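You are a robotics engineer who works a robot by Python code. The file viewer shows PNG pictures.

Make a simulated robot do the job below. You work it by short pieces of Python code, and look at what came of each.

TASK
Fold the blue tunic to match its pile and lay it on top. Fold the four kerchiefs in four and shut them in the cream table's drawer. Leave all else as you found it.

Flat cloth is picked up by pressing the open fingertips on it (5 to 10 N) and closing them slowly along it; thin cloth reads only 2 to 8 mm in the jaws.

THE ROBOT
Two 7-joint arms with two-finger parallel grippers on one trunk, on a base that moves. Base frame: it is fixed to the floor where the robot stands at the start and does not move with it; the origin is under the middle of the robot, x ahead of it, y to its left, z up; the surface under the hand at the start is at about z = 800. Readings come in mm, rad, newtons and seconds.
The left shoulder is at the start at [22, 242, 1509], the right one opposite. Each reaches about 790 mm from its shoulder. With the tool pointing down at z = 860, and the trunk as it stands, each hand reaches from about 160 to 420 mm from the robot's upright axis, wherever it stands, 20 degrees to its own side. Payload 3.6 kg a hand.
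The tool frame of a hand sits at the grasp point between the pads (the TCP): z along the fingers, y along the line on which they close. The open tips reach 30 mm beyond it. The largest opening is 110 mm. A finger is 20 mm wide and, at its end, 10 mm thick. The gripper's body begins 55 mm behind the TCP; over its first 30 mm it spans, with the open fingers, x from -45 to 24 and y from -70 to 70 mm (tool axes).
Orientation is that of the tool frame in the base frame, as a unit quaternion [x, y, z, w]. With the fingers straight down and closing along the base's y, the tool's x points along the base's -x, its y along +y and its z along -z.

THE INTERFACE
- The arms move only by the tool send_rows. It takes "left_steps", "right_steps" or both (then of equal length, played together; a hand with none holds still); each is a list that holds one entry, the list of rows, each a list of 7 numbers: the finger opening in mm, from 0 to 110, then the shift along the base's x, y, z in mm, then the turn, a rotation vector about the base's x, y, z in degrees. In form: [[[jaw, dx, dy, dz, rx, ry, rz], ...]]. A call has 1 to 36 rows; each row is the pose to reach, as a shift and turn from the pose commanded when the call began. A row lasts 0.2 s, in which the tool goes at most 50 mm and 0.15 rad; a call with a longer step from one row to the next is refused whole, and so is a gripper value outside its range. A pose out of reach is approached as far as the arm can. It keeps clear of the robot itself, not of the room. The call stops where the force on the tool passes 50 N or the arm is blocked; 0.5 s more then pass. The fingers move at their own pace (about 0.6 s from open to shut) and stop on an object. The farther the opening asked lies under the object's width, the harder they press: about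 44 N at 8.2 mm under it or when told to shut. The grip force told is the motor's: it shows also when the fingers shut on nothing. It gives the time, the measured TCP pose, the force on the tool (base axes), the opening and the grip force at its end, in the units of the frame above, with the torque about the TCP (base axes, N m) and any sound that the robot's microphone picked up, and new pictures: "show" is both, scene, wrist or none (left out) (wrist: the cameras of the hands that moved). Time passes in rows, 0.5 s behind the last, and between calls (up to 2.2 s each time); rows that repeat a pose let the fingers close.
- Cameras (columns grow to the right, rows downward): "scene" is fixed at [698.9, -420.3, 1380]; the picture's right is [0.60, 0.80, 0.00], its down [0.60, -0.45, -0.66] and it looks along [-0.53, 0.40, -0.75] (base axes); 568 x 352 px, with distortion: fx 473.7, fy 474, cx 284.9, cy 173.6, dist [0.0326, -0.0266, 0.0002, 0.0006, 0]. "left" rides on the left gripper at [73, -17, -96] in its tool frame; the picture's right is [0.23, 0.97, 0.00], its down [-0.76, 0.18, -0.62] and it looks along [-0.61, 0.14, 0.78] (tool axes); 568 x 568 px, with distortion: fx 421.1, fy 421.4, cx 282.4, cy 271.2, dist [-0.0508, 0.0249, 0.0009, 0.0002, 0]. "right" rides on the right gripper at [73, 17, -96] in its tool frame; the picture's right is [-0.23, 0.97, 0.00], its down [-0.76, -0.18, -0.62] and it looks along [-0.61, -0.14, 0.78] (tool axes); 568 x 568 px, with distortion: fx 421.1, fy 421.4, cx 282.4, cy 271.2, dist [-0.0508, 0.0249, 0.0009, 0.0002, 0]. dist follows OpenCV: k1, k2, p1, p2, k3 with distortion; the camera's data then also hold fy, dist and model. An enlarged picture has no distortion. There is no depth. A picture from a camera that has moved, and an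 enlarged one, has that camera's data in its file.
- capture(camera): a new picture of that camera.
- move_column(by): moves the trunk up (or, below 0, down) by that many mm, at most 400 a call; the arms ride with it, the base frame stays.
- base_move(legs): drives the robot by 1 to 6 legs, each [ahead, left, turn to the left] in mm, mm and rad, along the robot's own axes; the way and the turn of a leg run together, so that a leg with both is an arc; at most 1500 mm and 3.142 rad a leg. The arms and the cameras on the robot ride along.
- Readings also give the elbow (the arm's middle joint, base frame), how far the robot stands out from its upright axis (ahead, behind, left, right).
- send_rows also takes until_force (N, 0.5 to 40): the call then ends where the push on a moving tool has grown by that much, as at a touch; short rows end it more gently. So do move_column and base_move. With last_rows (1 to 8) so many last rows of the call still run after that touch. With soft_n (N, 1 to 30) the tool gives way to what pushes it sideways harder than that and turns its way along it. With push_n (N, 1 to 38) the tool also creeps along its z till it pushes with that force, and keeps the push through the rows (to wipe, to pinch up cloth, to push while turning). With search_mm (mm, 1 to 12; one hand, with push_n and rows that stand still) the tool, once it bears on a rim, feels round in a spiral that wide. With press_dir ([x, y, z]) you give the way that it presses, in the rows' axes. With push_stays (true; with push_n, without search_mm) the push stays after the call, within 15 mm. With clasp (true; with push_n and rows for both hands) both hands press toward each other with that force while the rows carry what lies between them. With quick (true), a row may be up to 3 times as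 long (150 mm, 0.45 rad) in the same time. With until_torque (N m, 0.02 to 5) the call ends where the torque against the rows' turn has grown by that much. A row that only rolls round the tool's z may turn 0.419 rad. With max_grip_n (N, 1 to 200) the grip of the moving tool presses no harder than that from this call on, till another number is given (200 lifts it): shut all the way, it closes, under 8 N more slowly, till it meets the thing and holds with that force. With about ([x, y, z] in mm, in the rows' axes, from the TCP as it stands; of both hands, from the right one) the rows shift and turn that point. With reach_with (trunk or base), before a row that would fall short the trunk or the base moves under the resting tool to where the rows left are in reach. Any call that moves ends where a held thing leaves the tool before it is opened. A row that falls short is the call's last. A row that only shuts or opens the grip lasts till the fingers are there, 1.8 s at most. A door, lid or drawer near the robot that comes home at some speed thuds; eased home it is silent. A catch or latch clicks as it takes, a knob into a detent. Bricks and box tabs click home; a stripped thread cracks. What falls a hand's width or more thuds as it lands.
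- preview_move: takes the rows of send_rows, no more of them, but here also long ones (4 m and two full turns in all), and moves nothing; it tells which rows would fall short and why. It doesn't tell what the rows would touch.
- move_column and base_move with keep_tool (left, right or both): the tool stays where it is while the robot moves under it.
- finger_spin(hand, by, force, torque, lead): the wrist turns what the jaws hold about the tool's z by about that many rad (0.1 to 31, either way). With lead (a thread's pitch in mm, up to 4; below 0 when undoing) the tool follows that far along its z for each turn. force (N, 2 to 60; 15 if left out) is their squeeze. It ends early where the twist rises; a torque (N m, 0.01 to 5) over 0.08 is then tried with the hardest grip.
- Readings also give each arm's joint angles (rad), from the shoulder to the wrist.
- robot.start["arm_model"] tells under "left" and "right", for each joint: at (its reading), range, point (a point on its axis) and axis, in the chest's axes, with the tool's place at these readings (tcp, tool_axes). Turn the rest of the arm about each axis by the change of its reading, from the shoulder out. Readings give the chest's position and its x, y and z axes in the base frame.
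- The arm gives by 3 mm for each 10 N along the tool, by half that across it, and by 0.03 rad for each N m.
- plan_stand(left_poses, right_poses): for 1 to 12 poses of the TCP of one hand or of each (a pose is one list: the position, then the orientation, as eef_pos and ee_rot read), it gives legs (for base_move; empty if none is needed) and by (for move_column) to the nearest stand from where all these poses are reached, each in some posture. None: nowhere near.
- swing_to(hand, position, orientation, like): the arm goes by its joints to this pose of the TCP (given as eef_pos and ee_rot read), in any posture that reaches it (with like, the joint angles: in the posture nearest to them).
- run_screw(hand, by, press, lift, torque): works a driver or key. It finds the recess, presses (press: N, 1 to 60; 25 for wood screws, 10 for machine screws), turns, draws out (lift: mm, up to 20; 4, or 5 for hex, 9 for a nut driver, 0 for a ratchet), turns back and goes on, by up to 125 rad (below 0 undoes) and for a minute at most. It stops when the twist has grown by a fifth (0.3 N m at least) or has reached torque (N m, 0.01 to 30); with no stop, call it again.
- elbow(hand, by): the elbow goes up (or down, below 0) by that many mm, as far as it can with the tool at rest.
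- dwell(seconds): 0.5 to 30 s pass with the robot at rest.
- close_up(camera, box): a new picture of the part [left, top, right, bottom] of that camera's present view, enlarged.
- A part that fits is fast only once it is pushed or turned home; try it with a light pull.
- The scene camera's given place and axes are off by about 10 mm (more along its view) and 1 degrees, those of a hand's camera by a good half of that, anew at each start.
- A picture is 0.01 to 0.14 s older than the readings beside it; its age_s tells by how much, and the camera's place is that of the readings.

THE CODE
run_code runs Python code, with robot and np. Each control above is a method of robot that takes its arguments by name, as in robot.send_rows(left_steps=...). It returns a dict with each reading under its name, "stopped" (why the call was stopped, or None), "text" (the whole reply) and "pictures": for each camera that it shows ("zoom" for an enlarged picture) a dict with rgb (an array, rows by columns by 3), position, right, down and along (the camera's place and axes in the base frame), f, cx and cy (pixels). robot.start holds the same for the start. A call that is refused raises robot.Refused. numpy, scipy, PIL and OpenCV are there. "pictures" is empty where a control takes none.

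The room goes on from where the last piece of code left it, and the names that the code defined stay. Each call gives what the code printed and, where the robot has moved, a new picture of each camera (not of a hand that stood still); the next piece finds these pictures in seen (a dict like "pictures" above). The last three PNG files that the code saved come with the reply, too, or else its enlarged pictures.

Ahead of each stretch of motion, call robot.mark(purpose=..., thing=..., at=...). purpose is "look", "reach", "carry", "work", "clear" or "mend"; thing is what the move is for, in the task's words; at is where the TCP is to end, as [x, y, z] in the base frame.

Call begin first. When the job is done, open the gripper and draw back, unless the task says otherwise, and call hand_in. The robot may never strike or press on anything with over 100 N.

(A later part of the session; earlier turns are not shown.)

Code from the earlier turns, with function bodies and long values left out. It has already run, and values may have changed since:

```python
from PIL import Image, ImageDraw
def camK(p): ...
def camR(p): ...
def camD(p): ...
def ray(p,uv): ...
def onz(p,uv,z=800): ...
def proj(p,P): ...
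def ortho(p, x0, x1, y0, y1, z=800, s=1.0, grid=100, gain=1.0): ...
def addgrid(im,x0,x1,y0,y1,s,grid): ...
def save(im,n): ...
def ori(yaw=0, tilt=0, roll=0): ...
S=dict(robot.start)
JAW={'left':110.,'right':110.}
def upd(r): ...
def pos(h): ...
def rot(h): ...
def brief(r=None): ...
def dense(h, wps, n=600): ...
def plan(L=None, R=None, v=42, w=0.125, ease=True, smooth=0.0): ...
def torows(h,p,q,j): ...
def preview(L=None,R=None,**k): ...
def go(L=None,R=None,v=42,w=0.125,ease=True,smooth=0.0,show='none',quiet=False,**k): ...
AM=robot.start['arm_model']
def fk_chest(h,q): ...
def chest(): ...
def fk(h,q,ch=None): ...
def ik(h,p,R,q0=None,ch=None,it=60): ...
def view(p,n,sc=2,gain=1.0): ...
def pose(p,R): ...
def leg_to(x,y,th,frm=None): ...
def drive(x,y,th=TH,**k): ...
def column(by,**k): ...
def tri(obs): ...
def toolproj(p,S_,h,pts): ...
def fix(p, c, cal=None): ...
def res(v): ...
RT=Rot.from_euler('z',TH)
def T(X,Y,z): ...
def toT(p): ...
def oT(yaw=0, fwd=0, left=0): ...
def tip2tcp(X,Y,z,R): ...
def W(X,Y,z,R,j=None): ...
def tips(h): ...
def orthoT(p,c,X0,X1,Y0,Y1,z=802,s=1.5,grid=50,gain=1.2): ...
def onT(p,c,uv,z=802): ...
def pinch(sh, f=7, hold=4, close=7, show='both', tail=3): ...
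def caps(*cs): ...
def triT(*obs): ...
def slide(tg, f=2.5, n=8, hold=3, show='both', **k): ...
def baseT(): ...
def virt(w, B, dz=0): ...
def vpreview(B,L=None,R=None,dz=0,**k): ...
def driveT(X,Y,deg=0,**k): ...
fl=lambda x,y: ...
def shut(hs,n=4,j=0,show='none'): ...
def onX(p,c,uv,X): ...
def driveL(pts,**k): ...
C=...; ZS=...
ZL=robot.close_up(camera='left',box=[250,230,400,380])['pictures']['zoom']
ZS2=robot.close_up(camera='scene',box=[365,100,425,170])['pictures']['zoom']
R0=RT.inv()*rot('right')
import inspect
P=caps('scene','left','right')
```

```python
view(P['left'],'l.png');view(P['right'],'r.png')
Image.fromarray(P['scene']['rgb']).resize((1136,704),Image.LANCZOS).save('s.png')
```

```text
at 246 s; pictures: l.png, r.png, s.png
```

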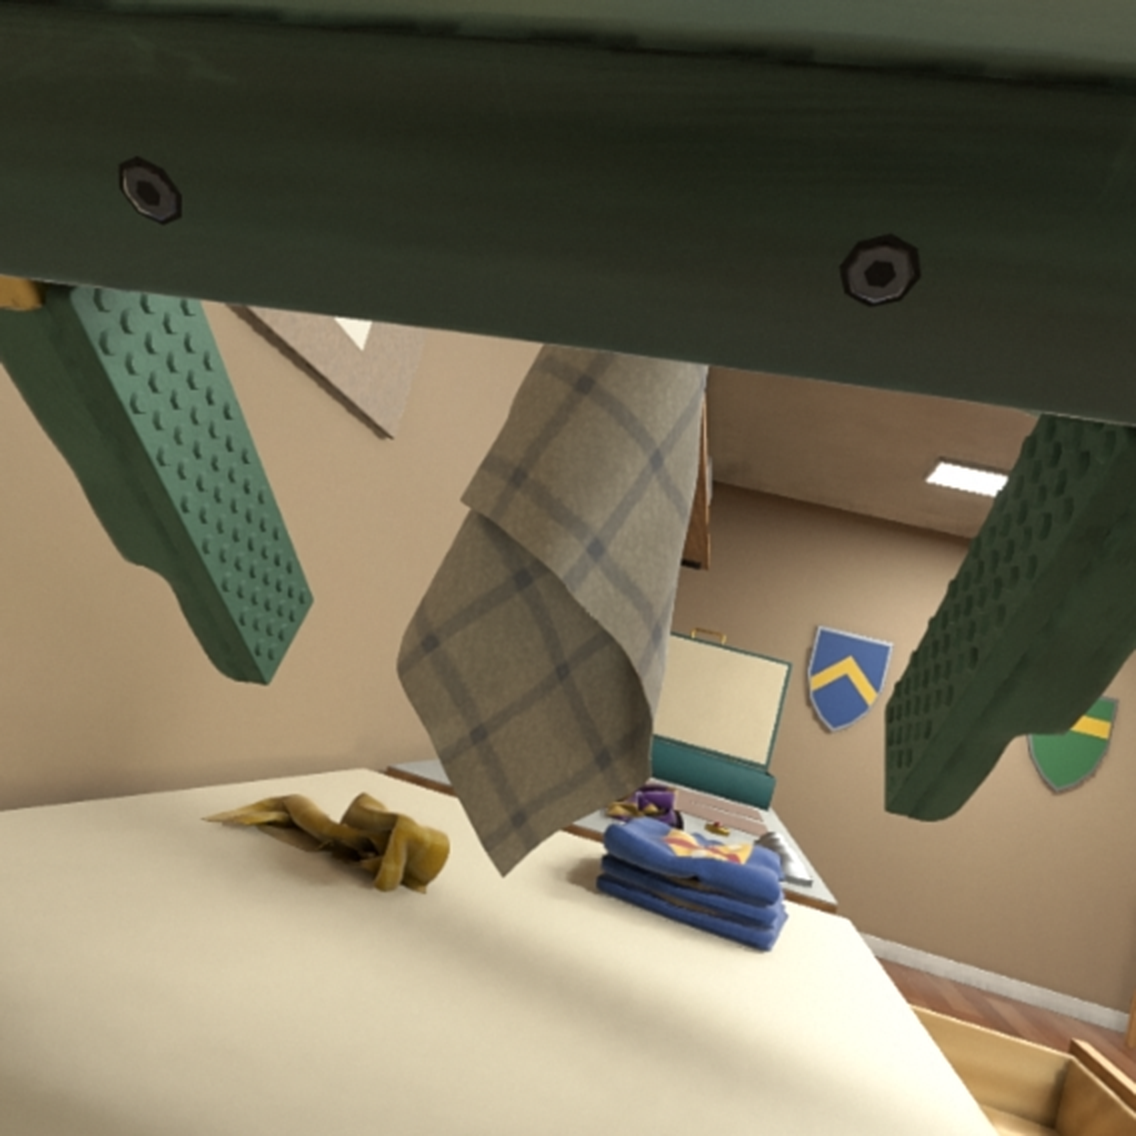

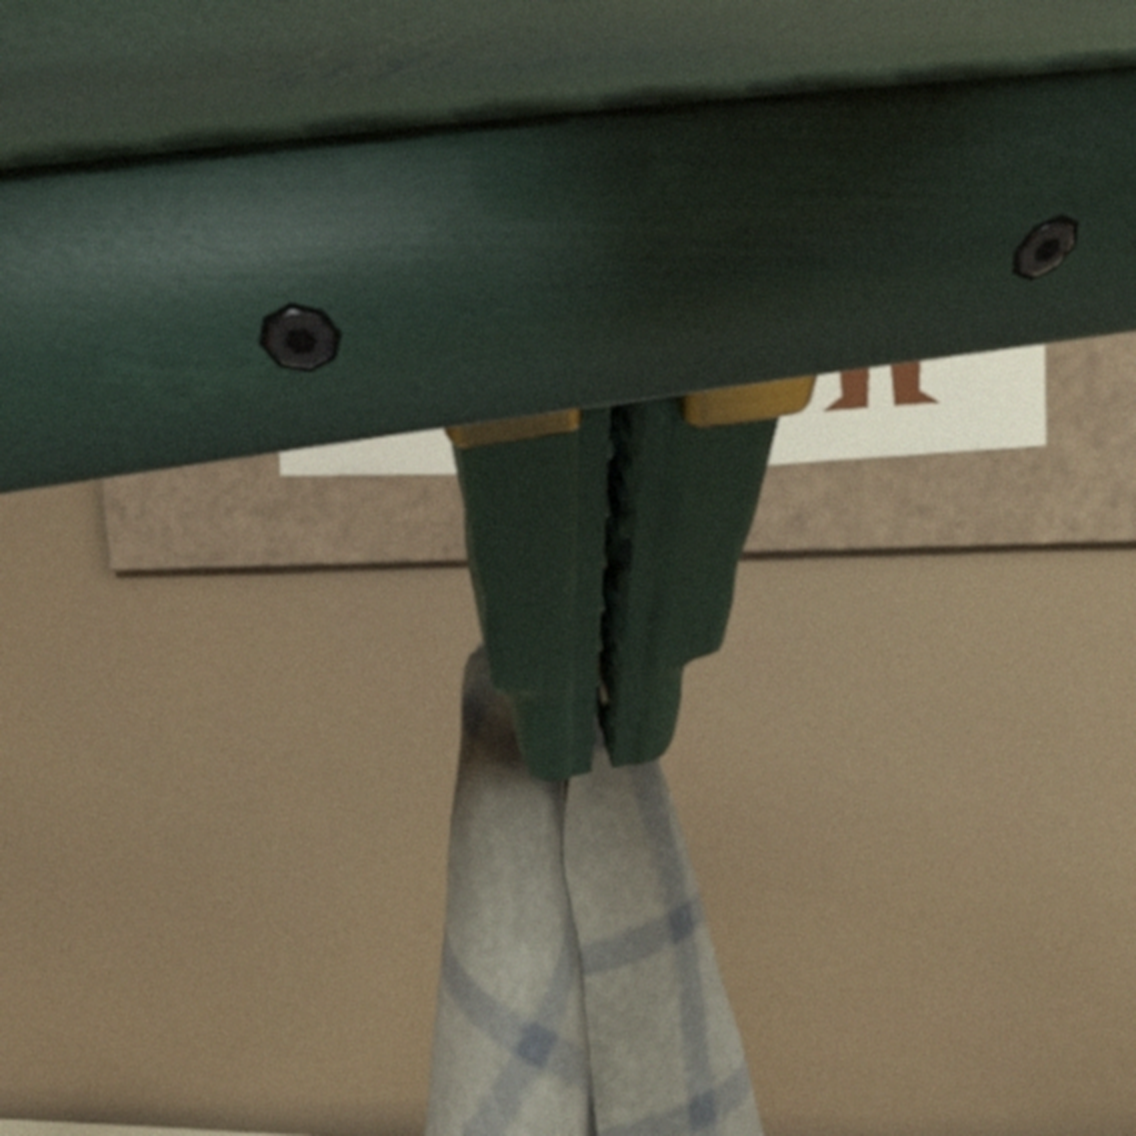

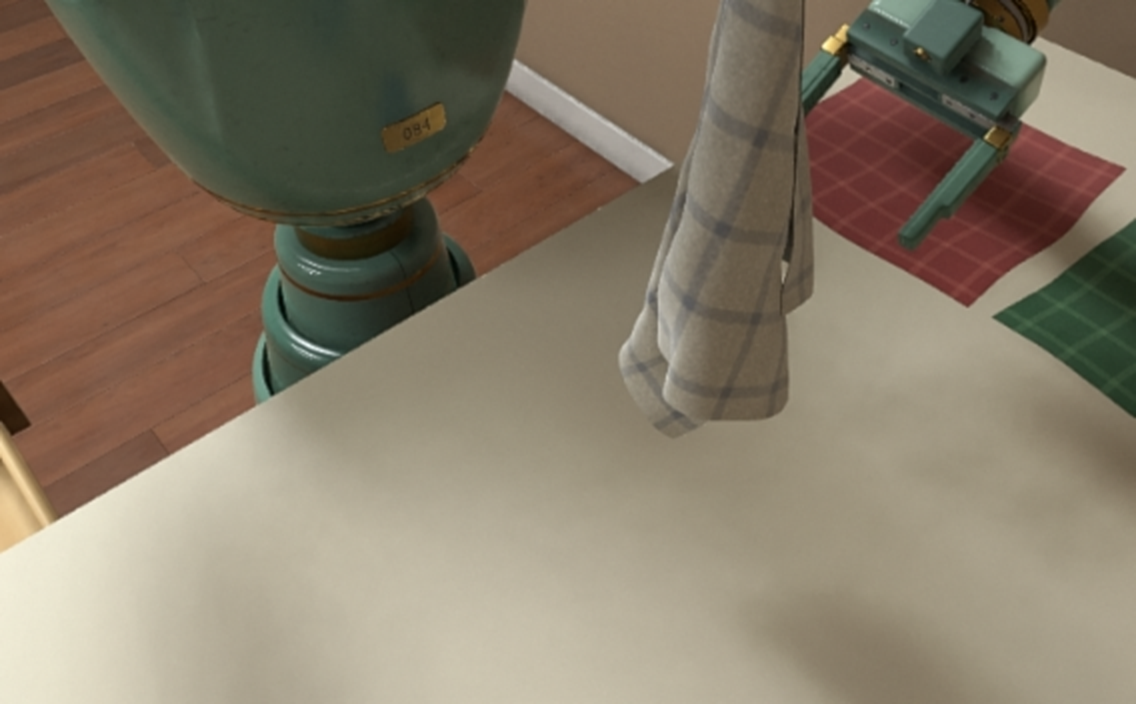

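```python
for j in robot.start['arm_model']['left']['joints'] if 'joints' in robot.start['arm_model']['left'] else []: print(j)
print(robot.start['arm_model']['left'].keys() if isinstance(robot.start['arm_model']['left'],dict) else '')
print({k:v for k,v in S.items() if 'elbow' in k})
z=robot.close_up(camera='scene',box=[290,60,450,230])['pictures']['zoom']
Image.fromarray(z['rgb']).save('z.png')
for dz in (0,120):
  for yaw,f,l in [(-135,0,-120),(-160,0,-120),(-135,0,-135),(-20,0,-120)]:
    print(dz,yaw,f,l,end=' ')
    preview(L=[W(470,-80,1000+dz,oT(yaw,f,l),50),W(490,-170,1060+dz,oT(yaw,f,l),50)],R=[W(447,-190,1260+dz,rot('right'),0)]*2)
```

```text
dict_keys(['at', 'range', 'point', 'axis', 'slides', 'tcp', 'tool_axes'])
{'left_elbow': [162.0, 273.2, 998.9], 'right_elbow': [313.0, -468.9, 1322.0]}
0 -135 0 -120 15 rows: every row is in reach
0 -160 0 -120 17 rows: every row is in reach
0 -135 0 -135 17 rows: every row is in reach
0 -20 0 -120 16 rows: every row is in reach
120 -135 0 -120 15 rows: every row is in reach
120 -160 0 -120 17 rows: every row is in reach
120 -135 0 -135 17 rows: every row is in reach
120 -20 0 -120 16 rows: every row is in reach
at 246 s; pictures: scene, z.png
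```

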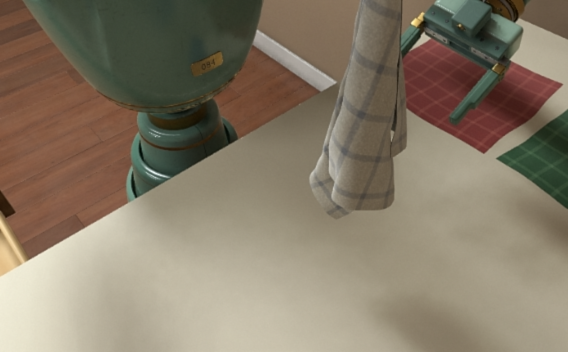

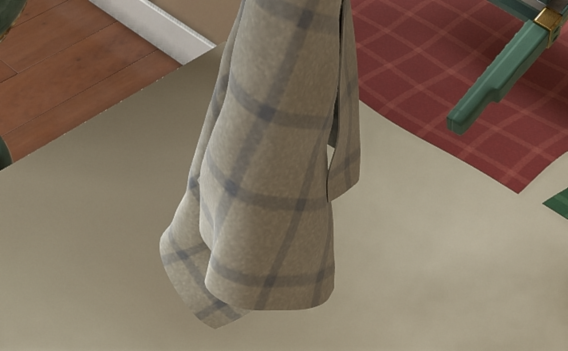

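```python
Rg=oT(-150,0,-120)
w=W(490,-105,1085,Rg,44)
q,e1,e2=ik('left',w[0],w[1]);print(q.round(2),e1,e2,toT(fk('left',q)[2]).round(0))
R0=rot('right');print(tips('right'))
robot.mark(purpose='reach',thing='second corner of the white kerchief',at=[float(x) for x in w[0]])
r=go(L=[w],R=[W(447,-190,1330,R0,0)],show='both')
P1=caps()
view(P1['left'],'l.png')
z=robot.close_up(camera='scene',box=[300,0,540,200])['pictures']['zoom'];Image.fromarray(z['rgb']).resize((1136,int(1136*z['rgb'].shape[0]/z['rgb'].shape[1]))).save('z.png')
print(tips('left'),tips('right'),S['left_elbow'])
```

```text
[ 0.69 -0.11  0.11  1.16  2.54 -1.88 -1.86] 0.03604464326678447 0.00013468492110279052 [[  11.   36. 1210.]
 [  10.  104. 1210.]
 [  60.   94. 1132.]
 [ 201.   73.  963.]
 [ 296.   74.  948.]
 [ 490.   86.  975.]
 [ 490.   38. 1003.]]
[ 447.8 -190.  1260.2]
t 249.5 stopped: None
  left [493.7, -49.8, 1070.3] zxy [ -45.2   48.6 -139.2] open 42.9 F [1.3, -0.4, -0.4] q [0.682, -0.113, 0.108, 1.166, 2.541, -1.873, -1.873]
  right [436.4, -167.6, 1351.1] zxy [ 18.8  -7.  -44.5] open 1.7 F [0.0, -0.8, -0.8] q [2.204, 0.4, -1.237, 1.765, 2.142, -2.161, 1.782]
  base [-44.6, -142.9, 0.063] chest [0.2, -138.4, 1213.1] col [-326.0, 437.0]
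  | left joints allow a turn about the tool's z of: [1.396, -5.061]
  | right joints allow a turn about the tool's z of: [1.745, -5.061]
[ 490.1 -105.  1085.3] [ 446.6 -190.1 1329.9] [195.2, 84.1, 963.0]
at 250 s; pictures: scene, right, left, l.png, z.png
```

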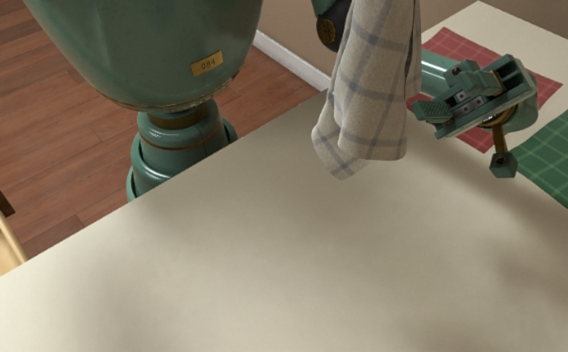

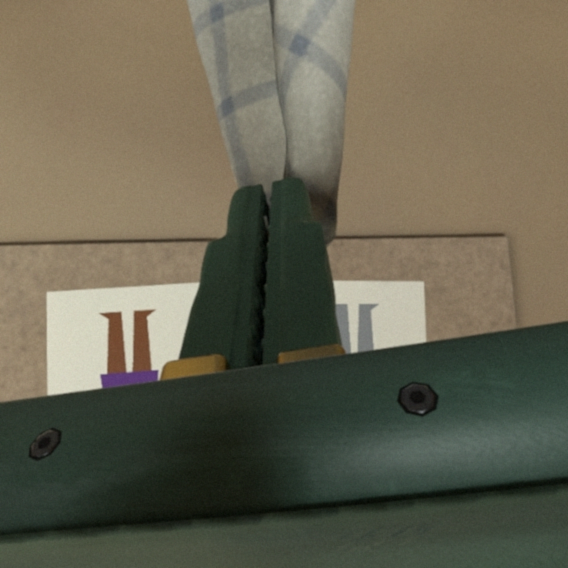

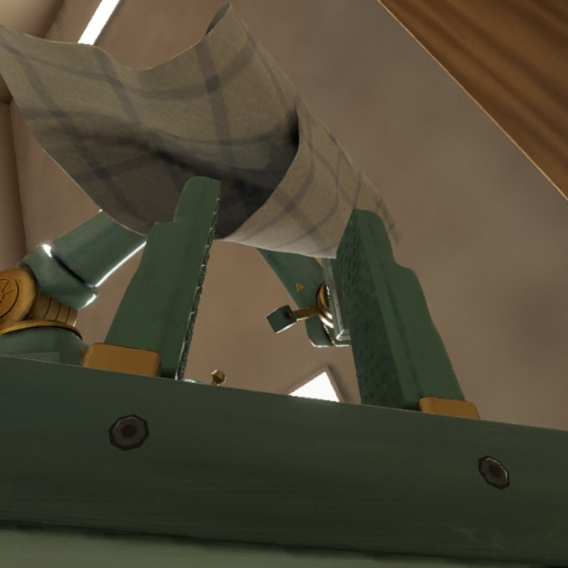

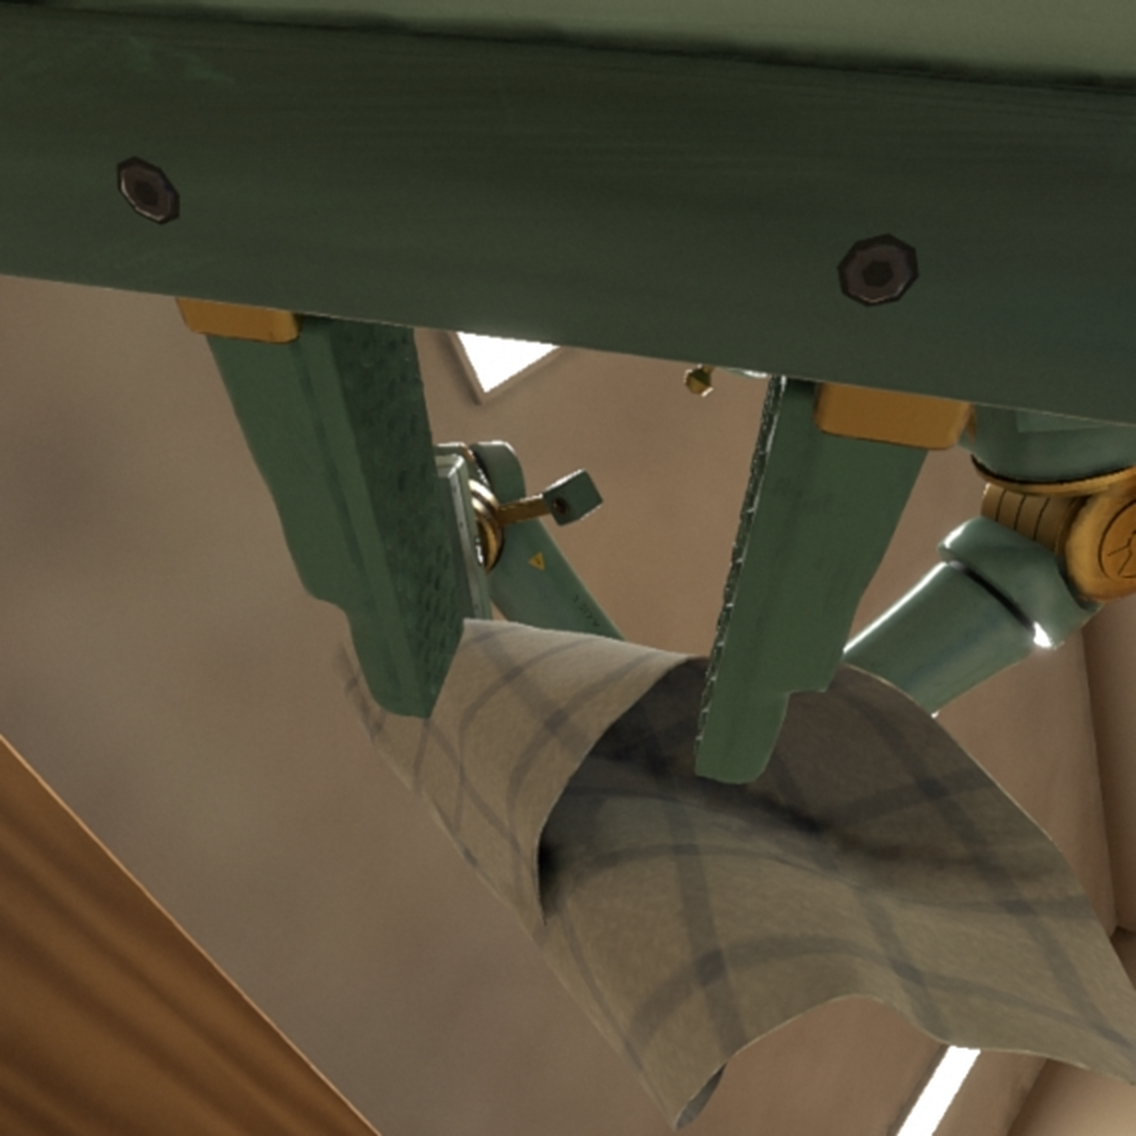

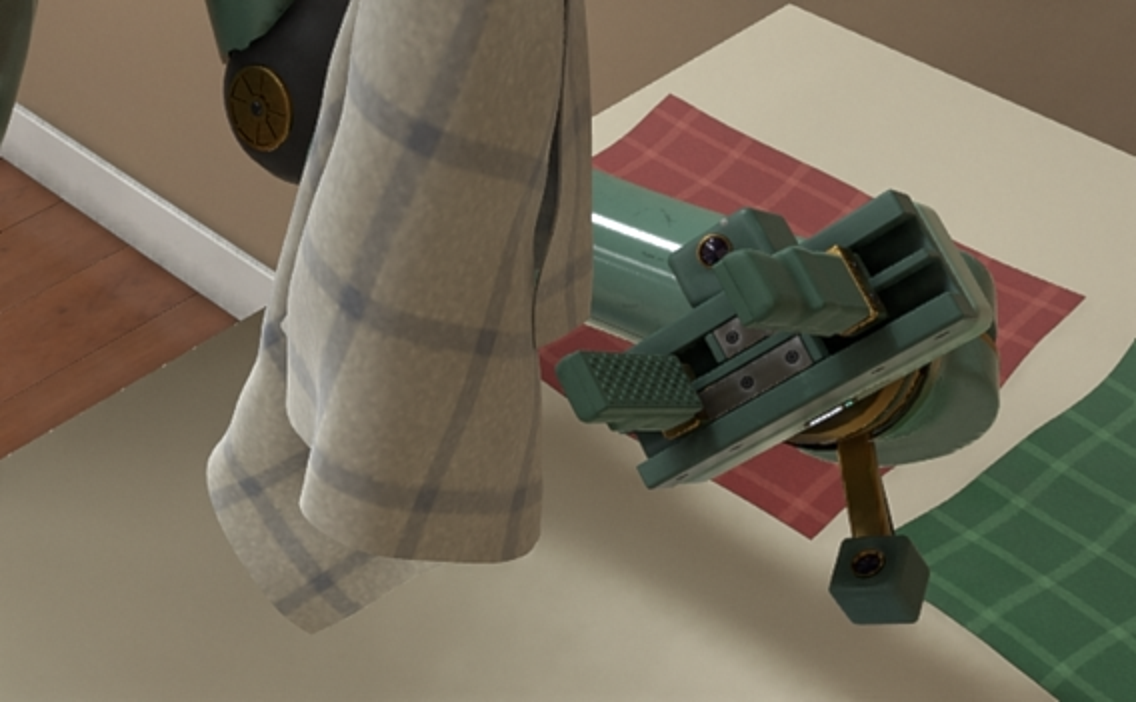

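```python
Pa=dict(P['left']);Pa['position']=np.array(Pa['position'])+[-1,0,70]
Pb=P1['left']
print(triT((Pa,'left',fl(462,498)),(Pb,'left',fl(545,922)),(P1['scene'],'scene',(300+535*240/1136,0+349*240/1136))))
# edge curves
ca=np.array([(462,498),(490,522),(525,548),(560,578),(590,612),(620,645),(640,678),(651,710),(651,770)],float)
cb=np.array([(545,922),(538,870),(548,825),(570,782),(600,738),(640,695),(680,662),(705,657)],float)
def dens(c,n=200):
    s=np.r_[0,np.cumsum(np.linalg.norm(np.diff(c,axis=0),axis=1))];t=np.linspace(0,s[-1],n)
    return np.c_[np.interp(t,s,c[:,0]),np.interp(t,s,c[:,1])]
db=dens(cb)
for a in ca:
    res=[triT((Pa,'left',fl(*a)),(Pb,'left',fl(*b))) for b in db]
    e=np.array([sum(x[1]) for x in res]);i=e.argmin();print(a,db[i].round(),res[i])
print(triT((Pa,'left',fl(400,668)),(Pb,'left',fl(680,1128))))
print(triT((Pa,'left',fl(523,578)),(Pb,'left',fl(712,965))))
print(RT.inv().apply(rot('left').as_matrix().T))
```

```text
(array([ 500.8, -172.1, 1130.5]), [9.8, 22.2, 19.4])
[462. 498.] [546. 834.] (array([ 494.7, -156. , 1120.6]), [0.0, 0.0])
[490. 522.] [594. 747.] (array([ 477.8, -140.6, 1112.4]), [0.0, 0.1])
[525. 548.] [648. 689.] (array([ 462.8, -134.1, 1106.2]), [0.1, 0.1])
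[560. 578.] [705. 657.] (array([ 449.7, -133.8, 1099.8]), [0.1, 0.2])
[590. 612.] [705. 657.] (array([ 443.6, -136.7, 1097.1]), [11.0, 14.9])
[620. 645.] [705. 657.] (array([ 437.5, -138.5, 1094.2]), [21.9, 29.5])
[640. 678.] [705. 657.] (array([ 433.6, -137.5, 1089.6]), [31.8, 42.8])
[651. 710.] [705. 657.] (array([ 431.8, -134.4, 1084.1]), [40.6, 54.9])
[651. 770.] [705. 657.] (array([ 432.8, -125.2, 1071.9]), [54.8, 76.3])
(array([ 515.4, -182.7, 1062.8]), [9.3, 18.9])
(array([ 481.1, -212.1, 1104.1]), [0.7, 1.2])
[[ 0.87 -0.24 -0.43]
 [ 0.5   0.44  0.75]
 [ 0.01 -0.87  0.5 ]]
at 250 s; pictures: none, as the robot has not moved
```

```python
sz=lambda x,y:(300+x*240/1136-.5,0+y*240/1136-.5)
print('corner',triT((Pb,'left',fl(545,922)),(P1['scene'],'scene',sz(537,350))))
for a in [(560,340),(575,331),(590,318)]:
    res=[triT((P1['scene'],'scene',sz(*a)),(Pb,'left',fl(*b))) for b in db]
    e=np.array([sum(x[1]) for x in res]);i=e.argmin();print(a,db[i].round(),res[i])
print('lobe',triT((Pb,'left',fl(680,1128)),(P1['scene'],'scene',sz(530,555))))
print('cross',triT((Pb,'left',fl(553,722)),(Pa,'left',fl(595,548))), triT((Pb,'left',fl(457,768)),(Pa,'left',fl(518,480))))
# finger tips check
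for sg in (1,-1):
    p=pos('left')+rot('left').apply([0,sg*26.5,30]);print(toT(p),(proj(fix(P1['scene'],'scene'),p)[0]-[300,0]+.5)*1136/240)
z=robot.close_up(camera='left',box=[170,20,400,280])['pictures']['zoom'];Image.fromarray(z['rgb'][::-1,::-1]).resize((z['rgb'].shape[1]*2,z['rgb'].shape[0]*2)).save('z.png')
```

```text
corner (array([ 502.7, -184.7, 1145.8]), [22.9, 15.2])
(560, 340) [570. 782.] (array([ 484.7, -145.3, 1124.9]), [7.6, 14.3])
(575, 331) [570. 782.] (array([ 485.5, -143.6, 1125.2]), [9.4, 17.6])
(590, 318) [565. 791.] (array([ 487.4, -144.8, 1128.1]), [11.7, 21.4])
lobe (array([ 511.8, -171.7, 1083.1]), [60.0, 22.2])
cross (array([ 459.6, -148. , 1123.7]), [36.6, 27.9]) (array([ 486.8, -146. , 1136.2]), [28.4, 20.9])
[ 503.2  -93.4 1105.2] [751.6  382.59]
[ 476.9 -116.6 1065.5] [538.43 518.05]
at 250 s; pictures: z.png
```

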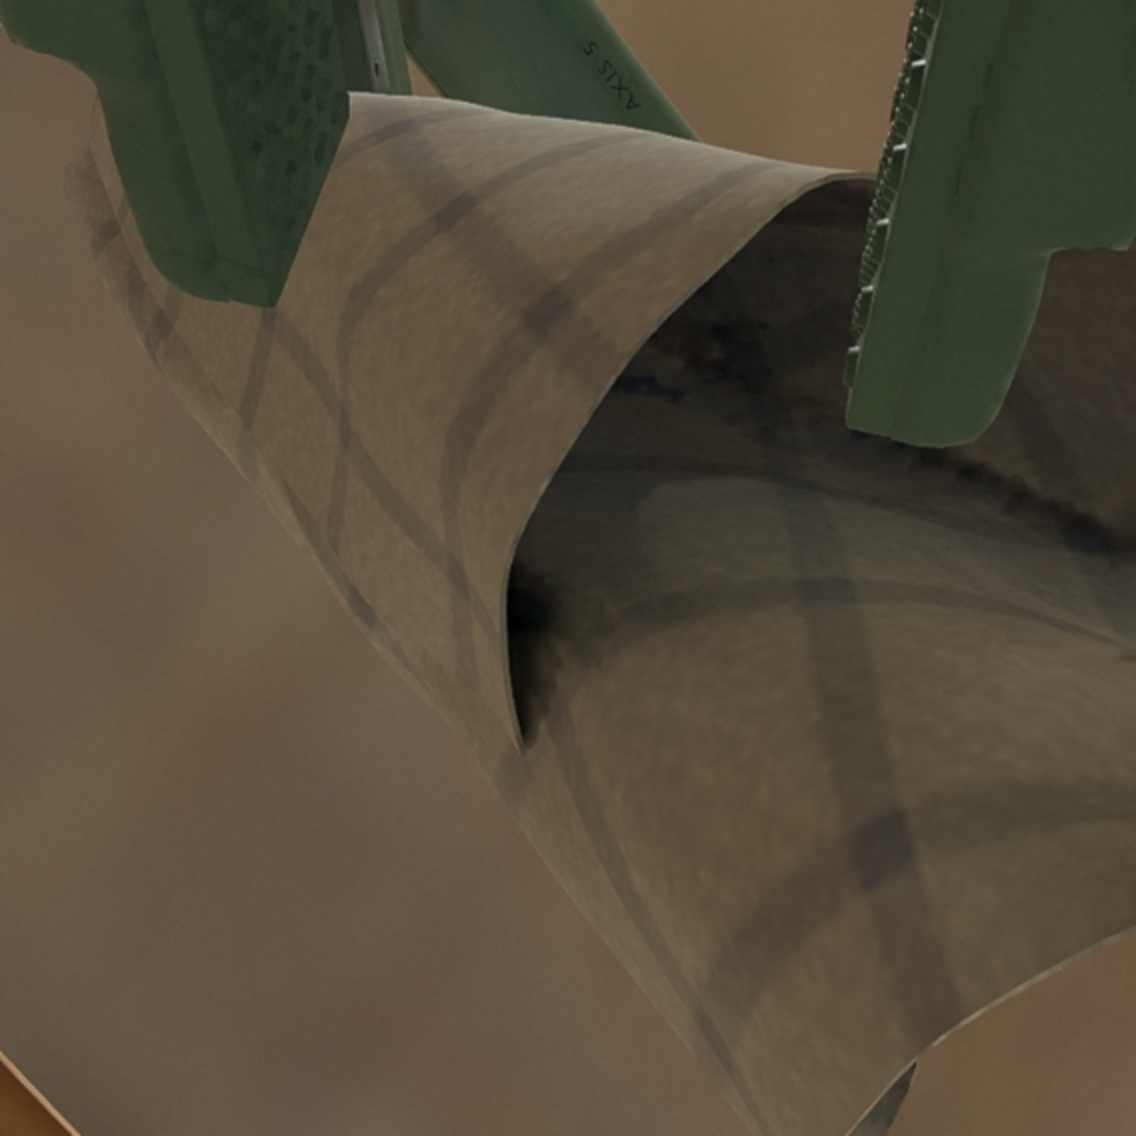

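```python
zs=robot.close_up(camera='scene',box=[300,0,540,200])['pictures']['zoom']
print({k:v for k,v in zs.items() if k!='rgb'},zs['rgb'].shape)
def z2raw(z,p,uv):
    d=ray(z,np.array(uv,float))[0];return proj(p,np.array(p['position'])+500*d)[0]
sz=lambda x,y:z2raw(zs,P1['scene'],(x/2-.25,y/2-.25))
print('corner',sz(537,350),triT((Pb,'left',fl(545,922)),(P1['scene'],'scene',sz(537,350))))
for a in [(560,340),(575,331),(590,318)]:
    res=[triT((P1['scene'],'scene',sz(*a)),(Pb,'left',fl(*b))) for b in db]
    e=np.array([sum(x[1]) for x in res]);i=e.argmin();print(a,db[i].round(),res[i])
for sg,uv in ((1,(740,285)),(-1,(578,385))):
    p=pos('left')+rot('left').apply([0,sg*26.5,30]);print(toT(p),proj(fix(P1['scene'],'scene'),p)[0],sz(*uv))
print('cross',triT((Pb,'left',fl(553,722)),(Pa,'left',fl(518,480))))
```

```text
{'position': array([ 698.9, -420.3, 1380. ]), 'right': array([0.6, 0.8, 0. ]), 'down': array([ 0.6 , -0.45, -0.66]), 'along': array([-0.53,  0.4 , -0.75]), 'f': 834.4, 'cx': 56.8, 'cy': 304.4, 'age_s': 0.113} (351, 568, 3)
corner [405.35  99.74] (array([ 504.4, -180.8, 1127.9]), [3.1, 1.8])
(560, 340) [539. 875.] (array([ 500.9, -164.7, 1121.9]), [0.1, 0.1])
(575, 331) [663. 676.] (array([ 474.3, -113.5, 1081.6]), [0.0, 0.0])
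(590, 318) [570. 782.] (array([ 490.1, -135.7, 1106.1]), [1.3, 3.0])
[ 503.2  -93.4 1105.2] [458.29  80.33] [463.6   81.01]
[ 476.9 -116.6 1065.5] [413.25 108.95] [417.05 109.7 ]
cross (array([ 474.4, -141.8, 1129. ]), [3.5, 2.7])
at 250 s; pictures: 303_zoom.png
```

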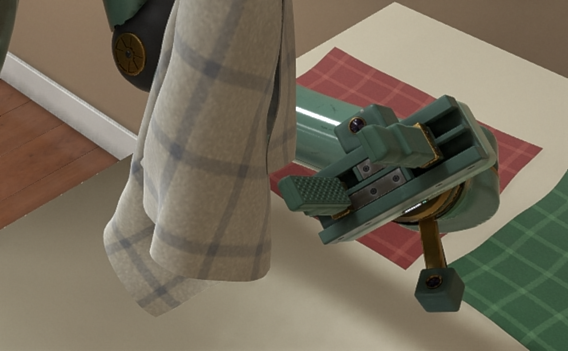

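```python
Rg=oT(-133,0,-132)
ws=[W(493,-128,1108,Rg,42),W(493,-163,1140,Rg,42)]
preview(L=ws)
robot.mark(purpose='reach',thing='second corner of the white kerchief',at=[float(x) for x in ws[-1][0]])
r=go(L=ws,v=22,smooth=.6)
P1=caps('left','scene');view(P1['left'],'l.png')
z=robot.close_up(camera='scene',box=[320,0,520,124])['pictures']['zoom'];Image.fromarray(z['rgb']).resize((1136,704)).save('z.png')
```

```text
6 rows: every row is in reach
t 251.4 stopped: None
  left [500.3, -111.4, 1119.9] zxy [ -54.8   30.3 -141. ] open 42.9 F [1.7, -0.6, -0.6] q [0.724, -0.264, 0.054, 1.121, 2.567, -1.712, -1.724]
  right [436.5, -167.8, 1351.0] zxy [ 18.9  -6.9 -44.5] open 1.7 F [0.0, -0.6, -0.5] q [2.204, 0.4, -1.237, 1.765, 2.142, -2.161, 1.782]
  base [-44.6, -142.9, 0.063] chest [0.2, -138.5, 1213.1] col [-326.0, 437.0]
  | left joints allow a turn about the tool's z of: [0.524, -4.887]
at 252 s; pictures: scene, left, l.png, z.png
```

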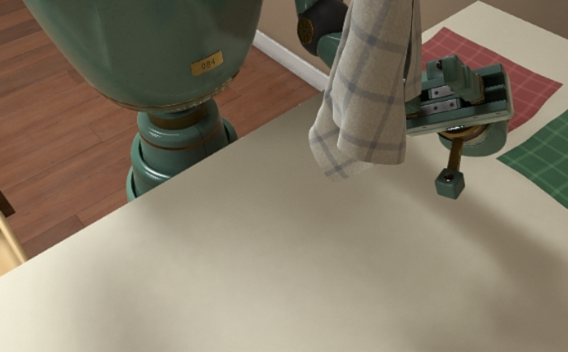

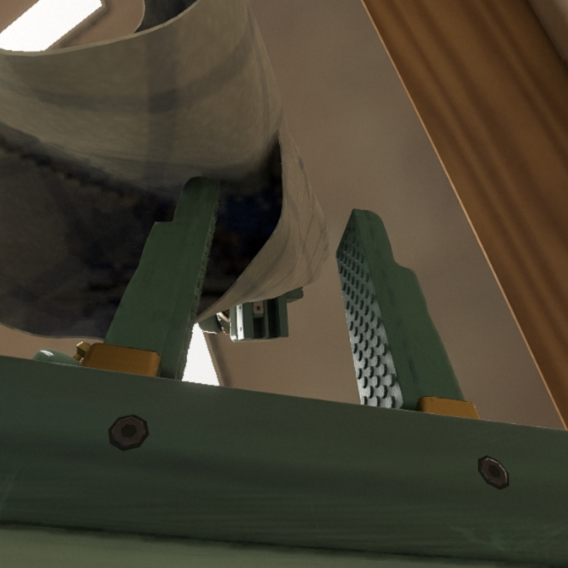

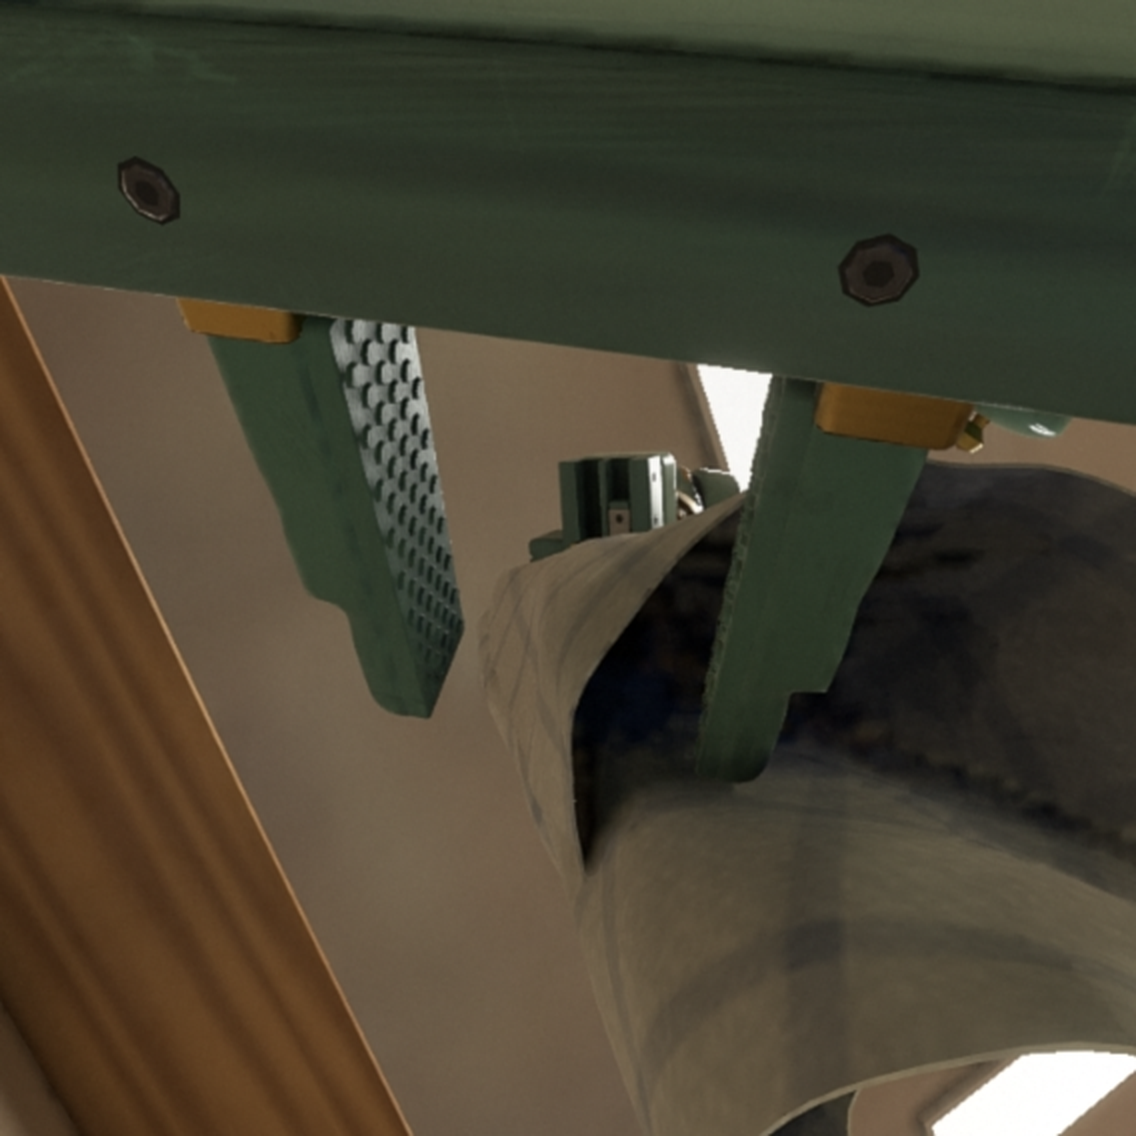

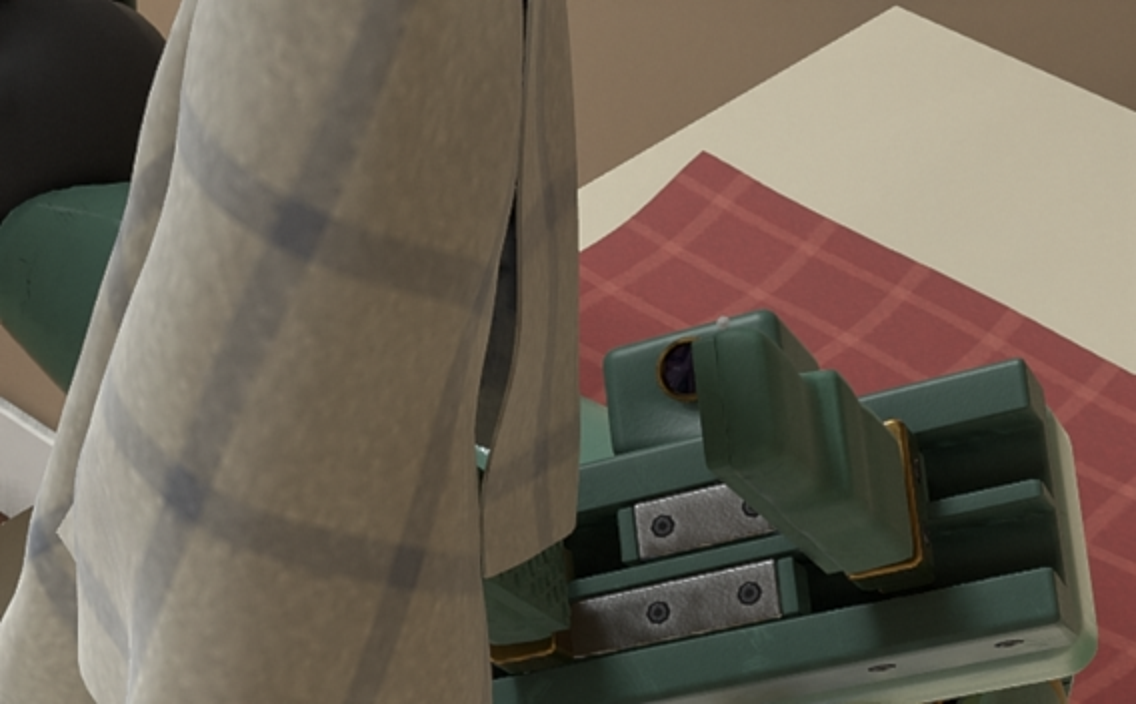

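```python
ws=[W(493,-166,1146,Rg,28),W(493,-166,1146,Rg,0)]
robot.mark(purpose='reach',thing='second corner of the white kerchief',at=[float(x) for x in ws[-1][0]])
d=ws[0][0]-pos('left')
rows=[[34]+list(d*.6)+[0,0,0],[22]+list(d)+[0,0,0],[10]+list(d)+[0,0,0],[0]+list(d)+[0,0,0],[0]+list(d)+[0,0,0]]
r=upd(robot.send_rows(left_steps=[[[float(x) for x in w] for w in rows]]));JAW['left']=0.;brief(r)
```

```text
t 258.5 stopped: None
  left [500.7, -113.8, 1125.4] zxy [ -54.8   30.2 -140.8] open 1.7 F [1.6, -0.7, -0.5] q [0.726, -0.269, 0.052, 1.136, 2.553, -1.695, -1.719]
  right [436.6, -167.8, 1351.0] zxy [ 18.9  -6.9 -44.5] open 1.7 F [0.0, -0.6, -0.7] q [2.204, 0.4, -1.237, 1.765, 2.142, -2.161, 1.782]
  base [-44.6, -142.9, 0.063] chest [0.3, -138.5, 1213.1] col [-326.0, 437.0]
  | left joints allow a turn about the tool's z of: [0.524, -4.887]
at 259 s; pictures: scene, left
```

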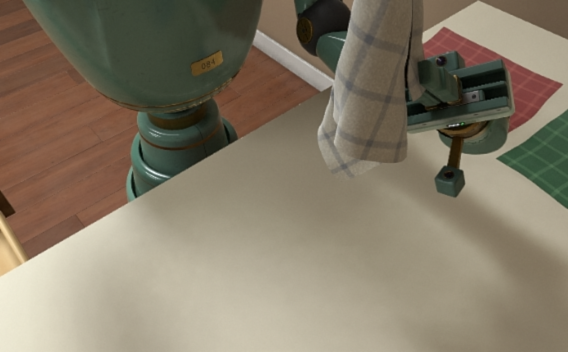

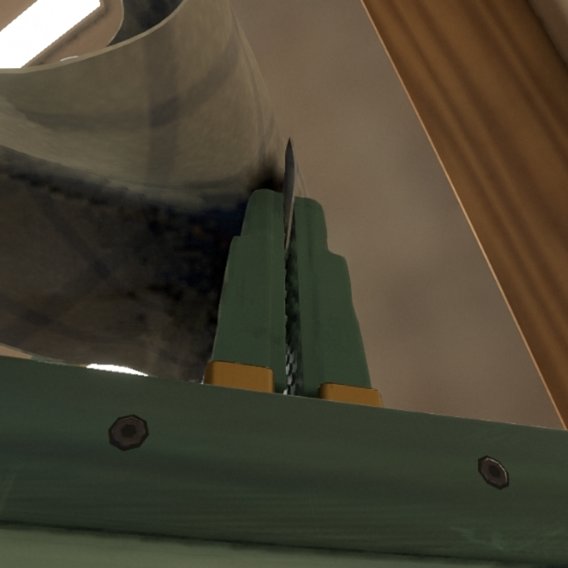

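```python
print(AM['left']['range'])
for yl,fl_,ll in [(-185,15,-75),(-200,10,-80),(-170,20,-70)]:
  for yr,fr,lr in [(-100,10,15),(-80,10,15)]:
    Lw=[W(430,-132,1150,oT((yl-133)/2,fl_/2,(ll-132)/2),0),W(340,-95,1135,oT(yl,fl_,ll),0)]
    Rw=[W(400,-285,1270,oT((yr+15)/2,30,lr/2),0),W(335,-292,1135,oT(yr,fr,lr),0)]
    print(yl,yr,end=' ');preview(L=Lw,R=Rw)
```

```text
[[-1.15192, 2.96706], [-0.40143, 2.56563], [-2.56563, 2.56563], [0.03491, 2.51327], [-2.86234, 2.86234], [-2.86234, 2.86234], [-3.00197, 3.00197]]
-185 -100 19 rows: every row is in reach
-185 -80 17 rows: every row is in reach
-200 -100 19 rows: every row is in reach
-200 -80 17 rows: every row is in reach
-170 -100 19 rows: every row is in reach
-170 -80 17 rows: every row is in reach
at 259 s; pictures: scene
```

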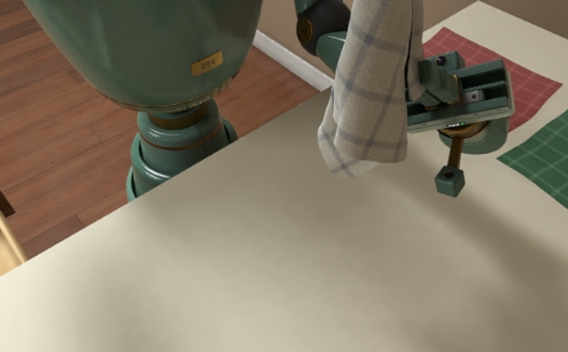

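```python
yl,fl_,ll=-190,15,-78;yr,fr,lr=-100,10,15
Lw=[W(430,-132,1150,oT((yl-133)/2,fl_/2,(ll-132)/2),0),W(360,-92,1135,oT(yl,fl_,ll),0)]
Rw=[W(405,-282,1265,oT((yr+15)/2,30,lr/2),0),W(355,-292,1135,oT(yr,fr,lr),0)]
robot.mark(purpose='work',thing='white kerchief',at=[float(x) for x in Lw[-1][0]])
r=go(L=Lw,R=Rw,smooth=2)
P1=caps();Image.fromarray(P1['scene']['rgb']).resize((1136,704),Image.LANCZOS).save('s.png')
print(tips('left'),tips('right'),S['left_elbow'])
```

```text
t 262.8 stopped: None
  left [355.3, -44.9, 1141.5] zxy [150.4  72.2  46.6] open 1.7 F [1.8, -6.2, 0.2] q [0.517, 0.162, -0.052, 2.318, 1.911, -1.829, -1.609]
  right [366.1, -277.1, 1163.7] zxy [-99.1   6.7  17. ] open 1.7 F [-1.2, 5.5, 0.2] q [2.831, 0.684, -2.449, 2.166, 2.564, -1.033, 3.007]
  base [-44.6, -142.9, 0.063] chest [0.4, -138.5, 1212.4] col [-326.0, 437.0]
  | left joints allow a turn about the tool's z of: [1.571, -4.887]
  | right joints allow a turn about the tool's z of: [0.0, -6.283]
[ 359.6  -94.2 1135.2] [ 354.2 -290.5 1135.2] [145.0, 161.8, 936.2]
at 263 s; pictures: scene, right, left, s.png
```

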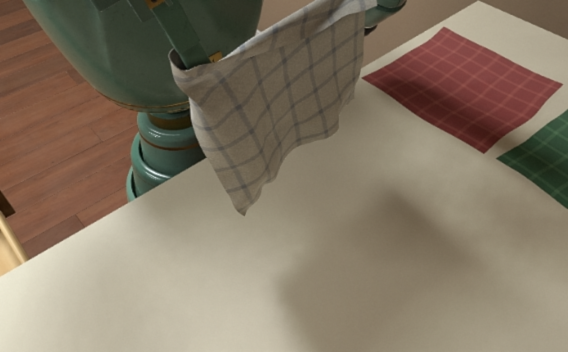

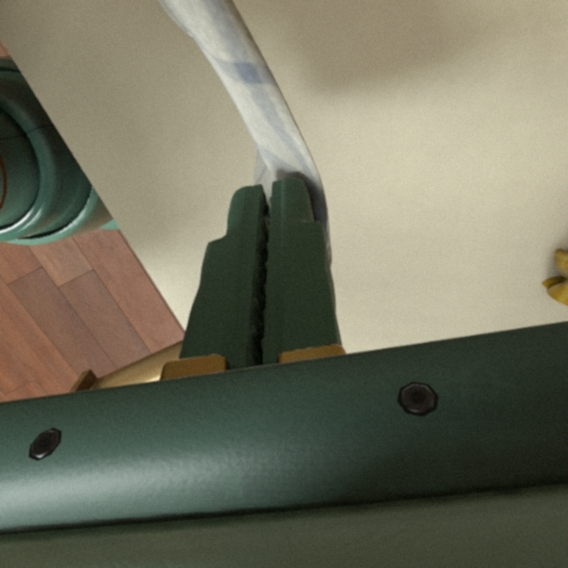

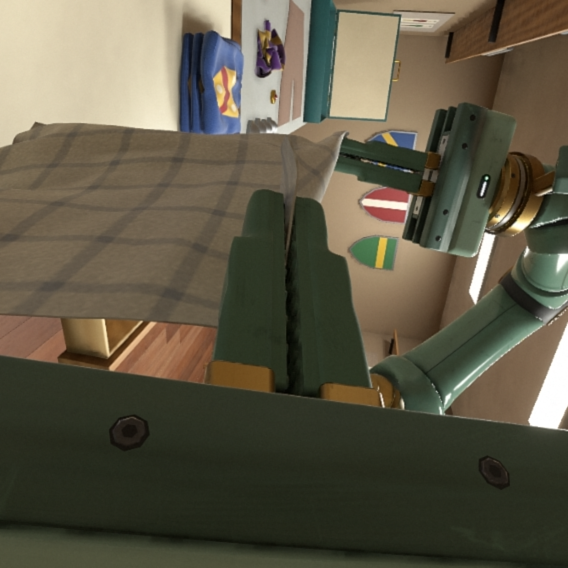

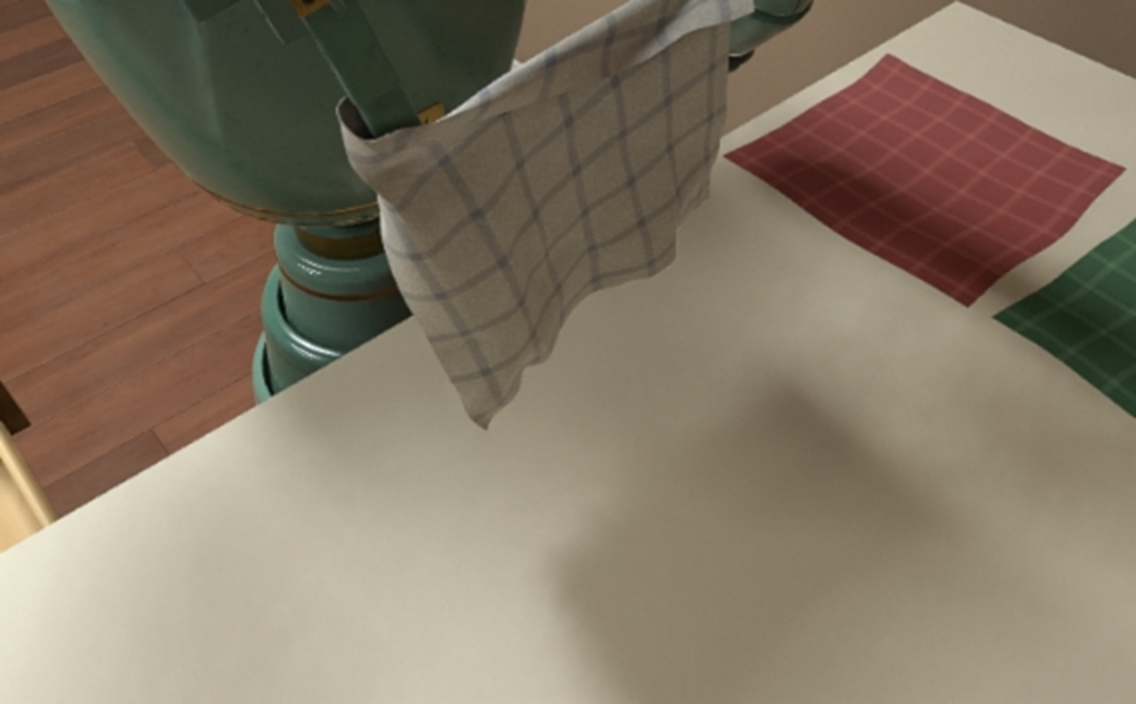

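```python
print(triT((P1['scene'],'scene',(243,214)),(P1['left'],'left',(35,123))))
print(onX(P1['scene'],'scene',[(243,214),(295,146),(337,130),(355,98)],365))
Lw=[W(300,-98,1075,oT(-190,15,-68),0),W(390,-98,985,oT(-190,15,-60),0),W(480,-98,890,oT(-188,15,-50),0),W(545,-98,832,oT(-185,15,-43),0),W(565,-98,817,oT(-185,15,-42),0)]
Rw=[W(297,-289,1075,oT(-98,5,15),0),W(387,-289,985,oT(-98,5,12),0),W(477,-289,890,oT(-100,5,8),0),W(540,-289,828,oT(-105,3,3),0),W(558,-289,811,oT(-110,0,0),0)]
preview(L=Lw,R=Rw)
for h,ws in(('left',Lw),('right',Rw)):
    q=None
    for w in ws:
        q,e1,e2=ik(h,w[0],w[1],q);pts=toT(fk(h,q)[2]);print(h,q.round(2),round(e1,1),pts[3],pts[5])
```

```text
(array([ 365.1, -265.7,  898.1]), [3.0, 5.6])
[[ 365.  -268.8  904.8]
 [ 365.  -180.7  969.4]
 [ 365.  -104.5  949.9]
 [ 365.   -75.3  989.3]]
13 rows: every row is in reach
left [ 0.31  0.22 -0.12  2.48  1.81 -1.9  -1.59] 12.3 [ 95.  167.4 915.2] [ 252.8   99.7 1148.3]
left [ 0.35  0.1  -0.13  2.12  1.66 -1.93 -1.95] 0.0 [108.8 132.  914. ] [ 333.    85.9 1091.3]
left [ 0.5  -0.01 -0.11  1.64  1.4  -1.84 -2.29] 0.0 [151.8  96.5 930.6] [ 423.    64.7 1026.6]
left [ 0.69 -0.06 -0.12  1.19  1.19 -1.63 -2.52] 0.0 [201.8  83.  962.9] [488.   46.8 987.4]
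left [ 0.77 -0.06 -0.13  1.01  1.16 -1.53 -2.62] 0.0 [221.1  82.1 979.2] [508.   44.1 974.9]
right [ 2.84  0.65 -2.54  2.38  2.44 -0.82  2.97] 10.1 [ 143.2 -554.7 1435.2] [ 275.4 -340.4 1292.4]
right [ 2.42  0.53 -2.53  2.07  2.2  -0.75  2.97] 0.1 [ 236.9 -523.1 1375.8] [ 367.7 -334.6 1199.4]
right [ 2.03  0.4  -2.44  1.6   2.19 -0.81  2.87] 0.1 [ 298.9 -482.6 1285.8] [ 457.7 -319.5 1107.1]
right [ 1.75  0.22 -2.36  1.07  2.35 -1.01  2.76] 0.2 [ 322.4 -427.9 1206.1] [ 528.3 -300.5 1047.5]
right [ 1.62  0.1  -2.33  0.73  2.47 -1.2   2.75] 0.0 [ 323.  -389.7 1166.8] [ 557.9 -289.  1031. ]
at 264 s; pictures: scene
```

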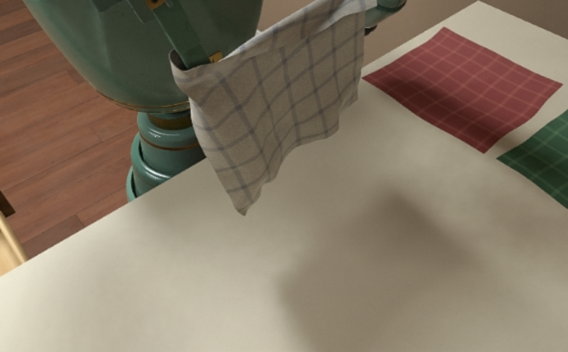

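```python
Lw=[W(315,-98,1068,oT(-190,15,-68),0),W(405,-98,985,oT(-190,15,-60),0),W(490,-98,890,oT(-188,15,-50),0),W(545,-98,832,oT(-185,15,-43),0),W(568,-98,818,oT(-185,15,-42),0)]
Rw=[W(312,-289,1068,oT(-96,5,15),0),W(402,-289,985,oT(-96,5,12),0),W(487,-289,890,oT(-100,5,8),0),W(540,-289,828,oT(-108,3,3),0),W(560,-289,812,oT(-116,0,0),0)]
robot.mark(purpose='work',thing='white kerchief',at=[float(x) for x in Lw[-1][0]])
r=go(L=Lw,R=Rw,v=30,smooth=1)
P1=caps()
Image.fromarray(orthoT(P1['scene'],'scene',200,700,-420,80,s=2)).save('o.png')
print(tips('left'),tips('right'),S['left_elbow'])
```

```text
t 267.4 stopped: None
  left [563.3, -44.2, 840.2] zxy [176.3  40.9  19.7] open 2.0 F [0.8, -3.8, 0.7] q [0.782, -0.056, -0.126, 1.0, 1.175, -1.531, -2.63]
  right [577.5, -254.5, 843.3] zxy [-112.2   -0.1   -0.2] open 1.7 F [-1.2, 3.6, -0.2] q [1.581, 0.12, -2.19, 0.698, 2.37, -1.286, 2.885]
  base [-44.6, -142.9, 0.063] chest [0.2, -138.5, 1211.8] col [-326.0, 437.0]
  | left joints allow a turn about the tool's z of: [0.349, -5.934]
  | right joints allow a turn about the tool's z of: [0.175, -5.934]
[567.4 -97.1 818.8] [ 561.3 -288.4  813.3] [218.1, 97.0, 980.1]
at 267 s; pictures: scene, right, left, o.png
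```

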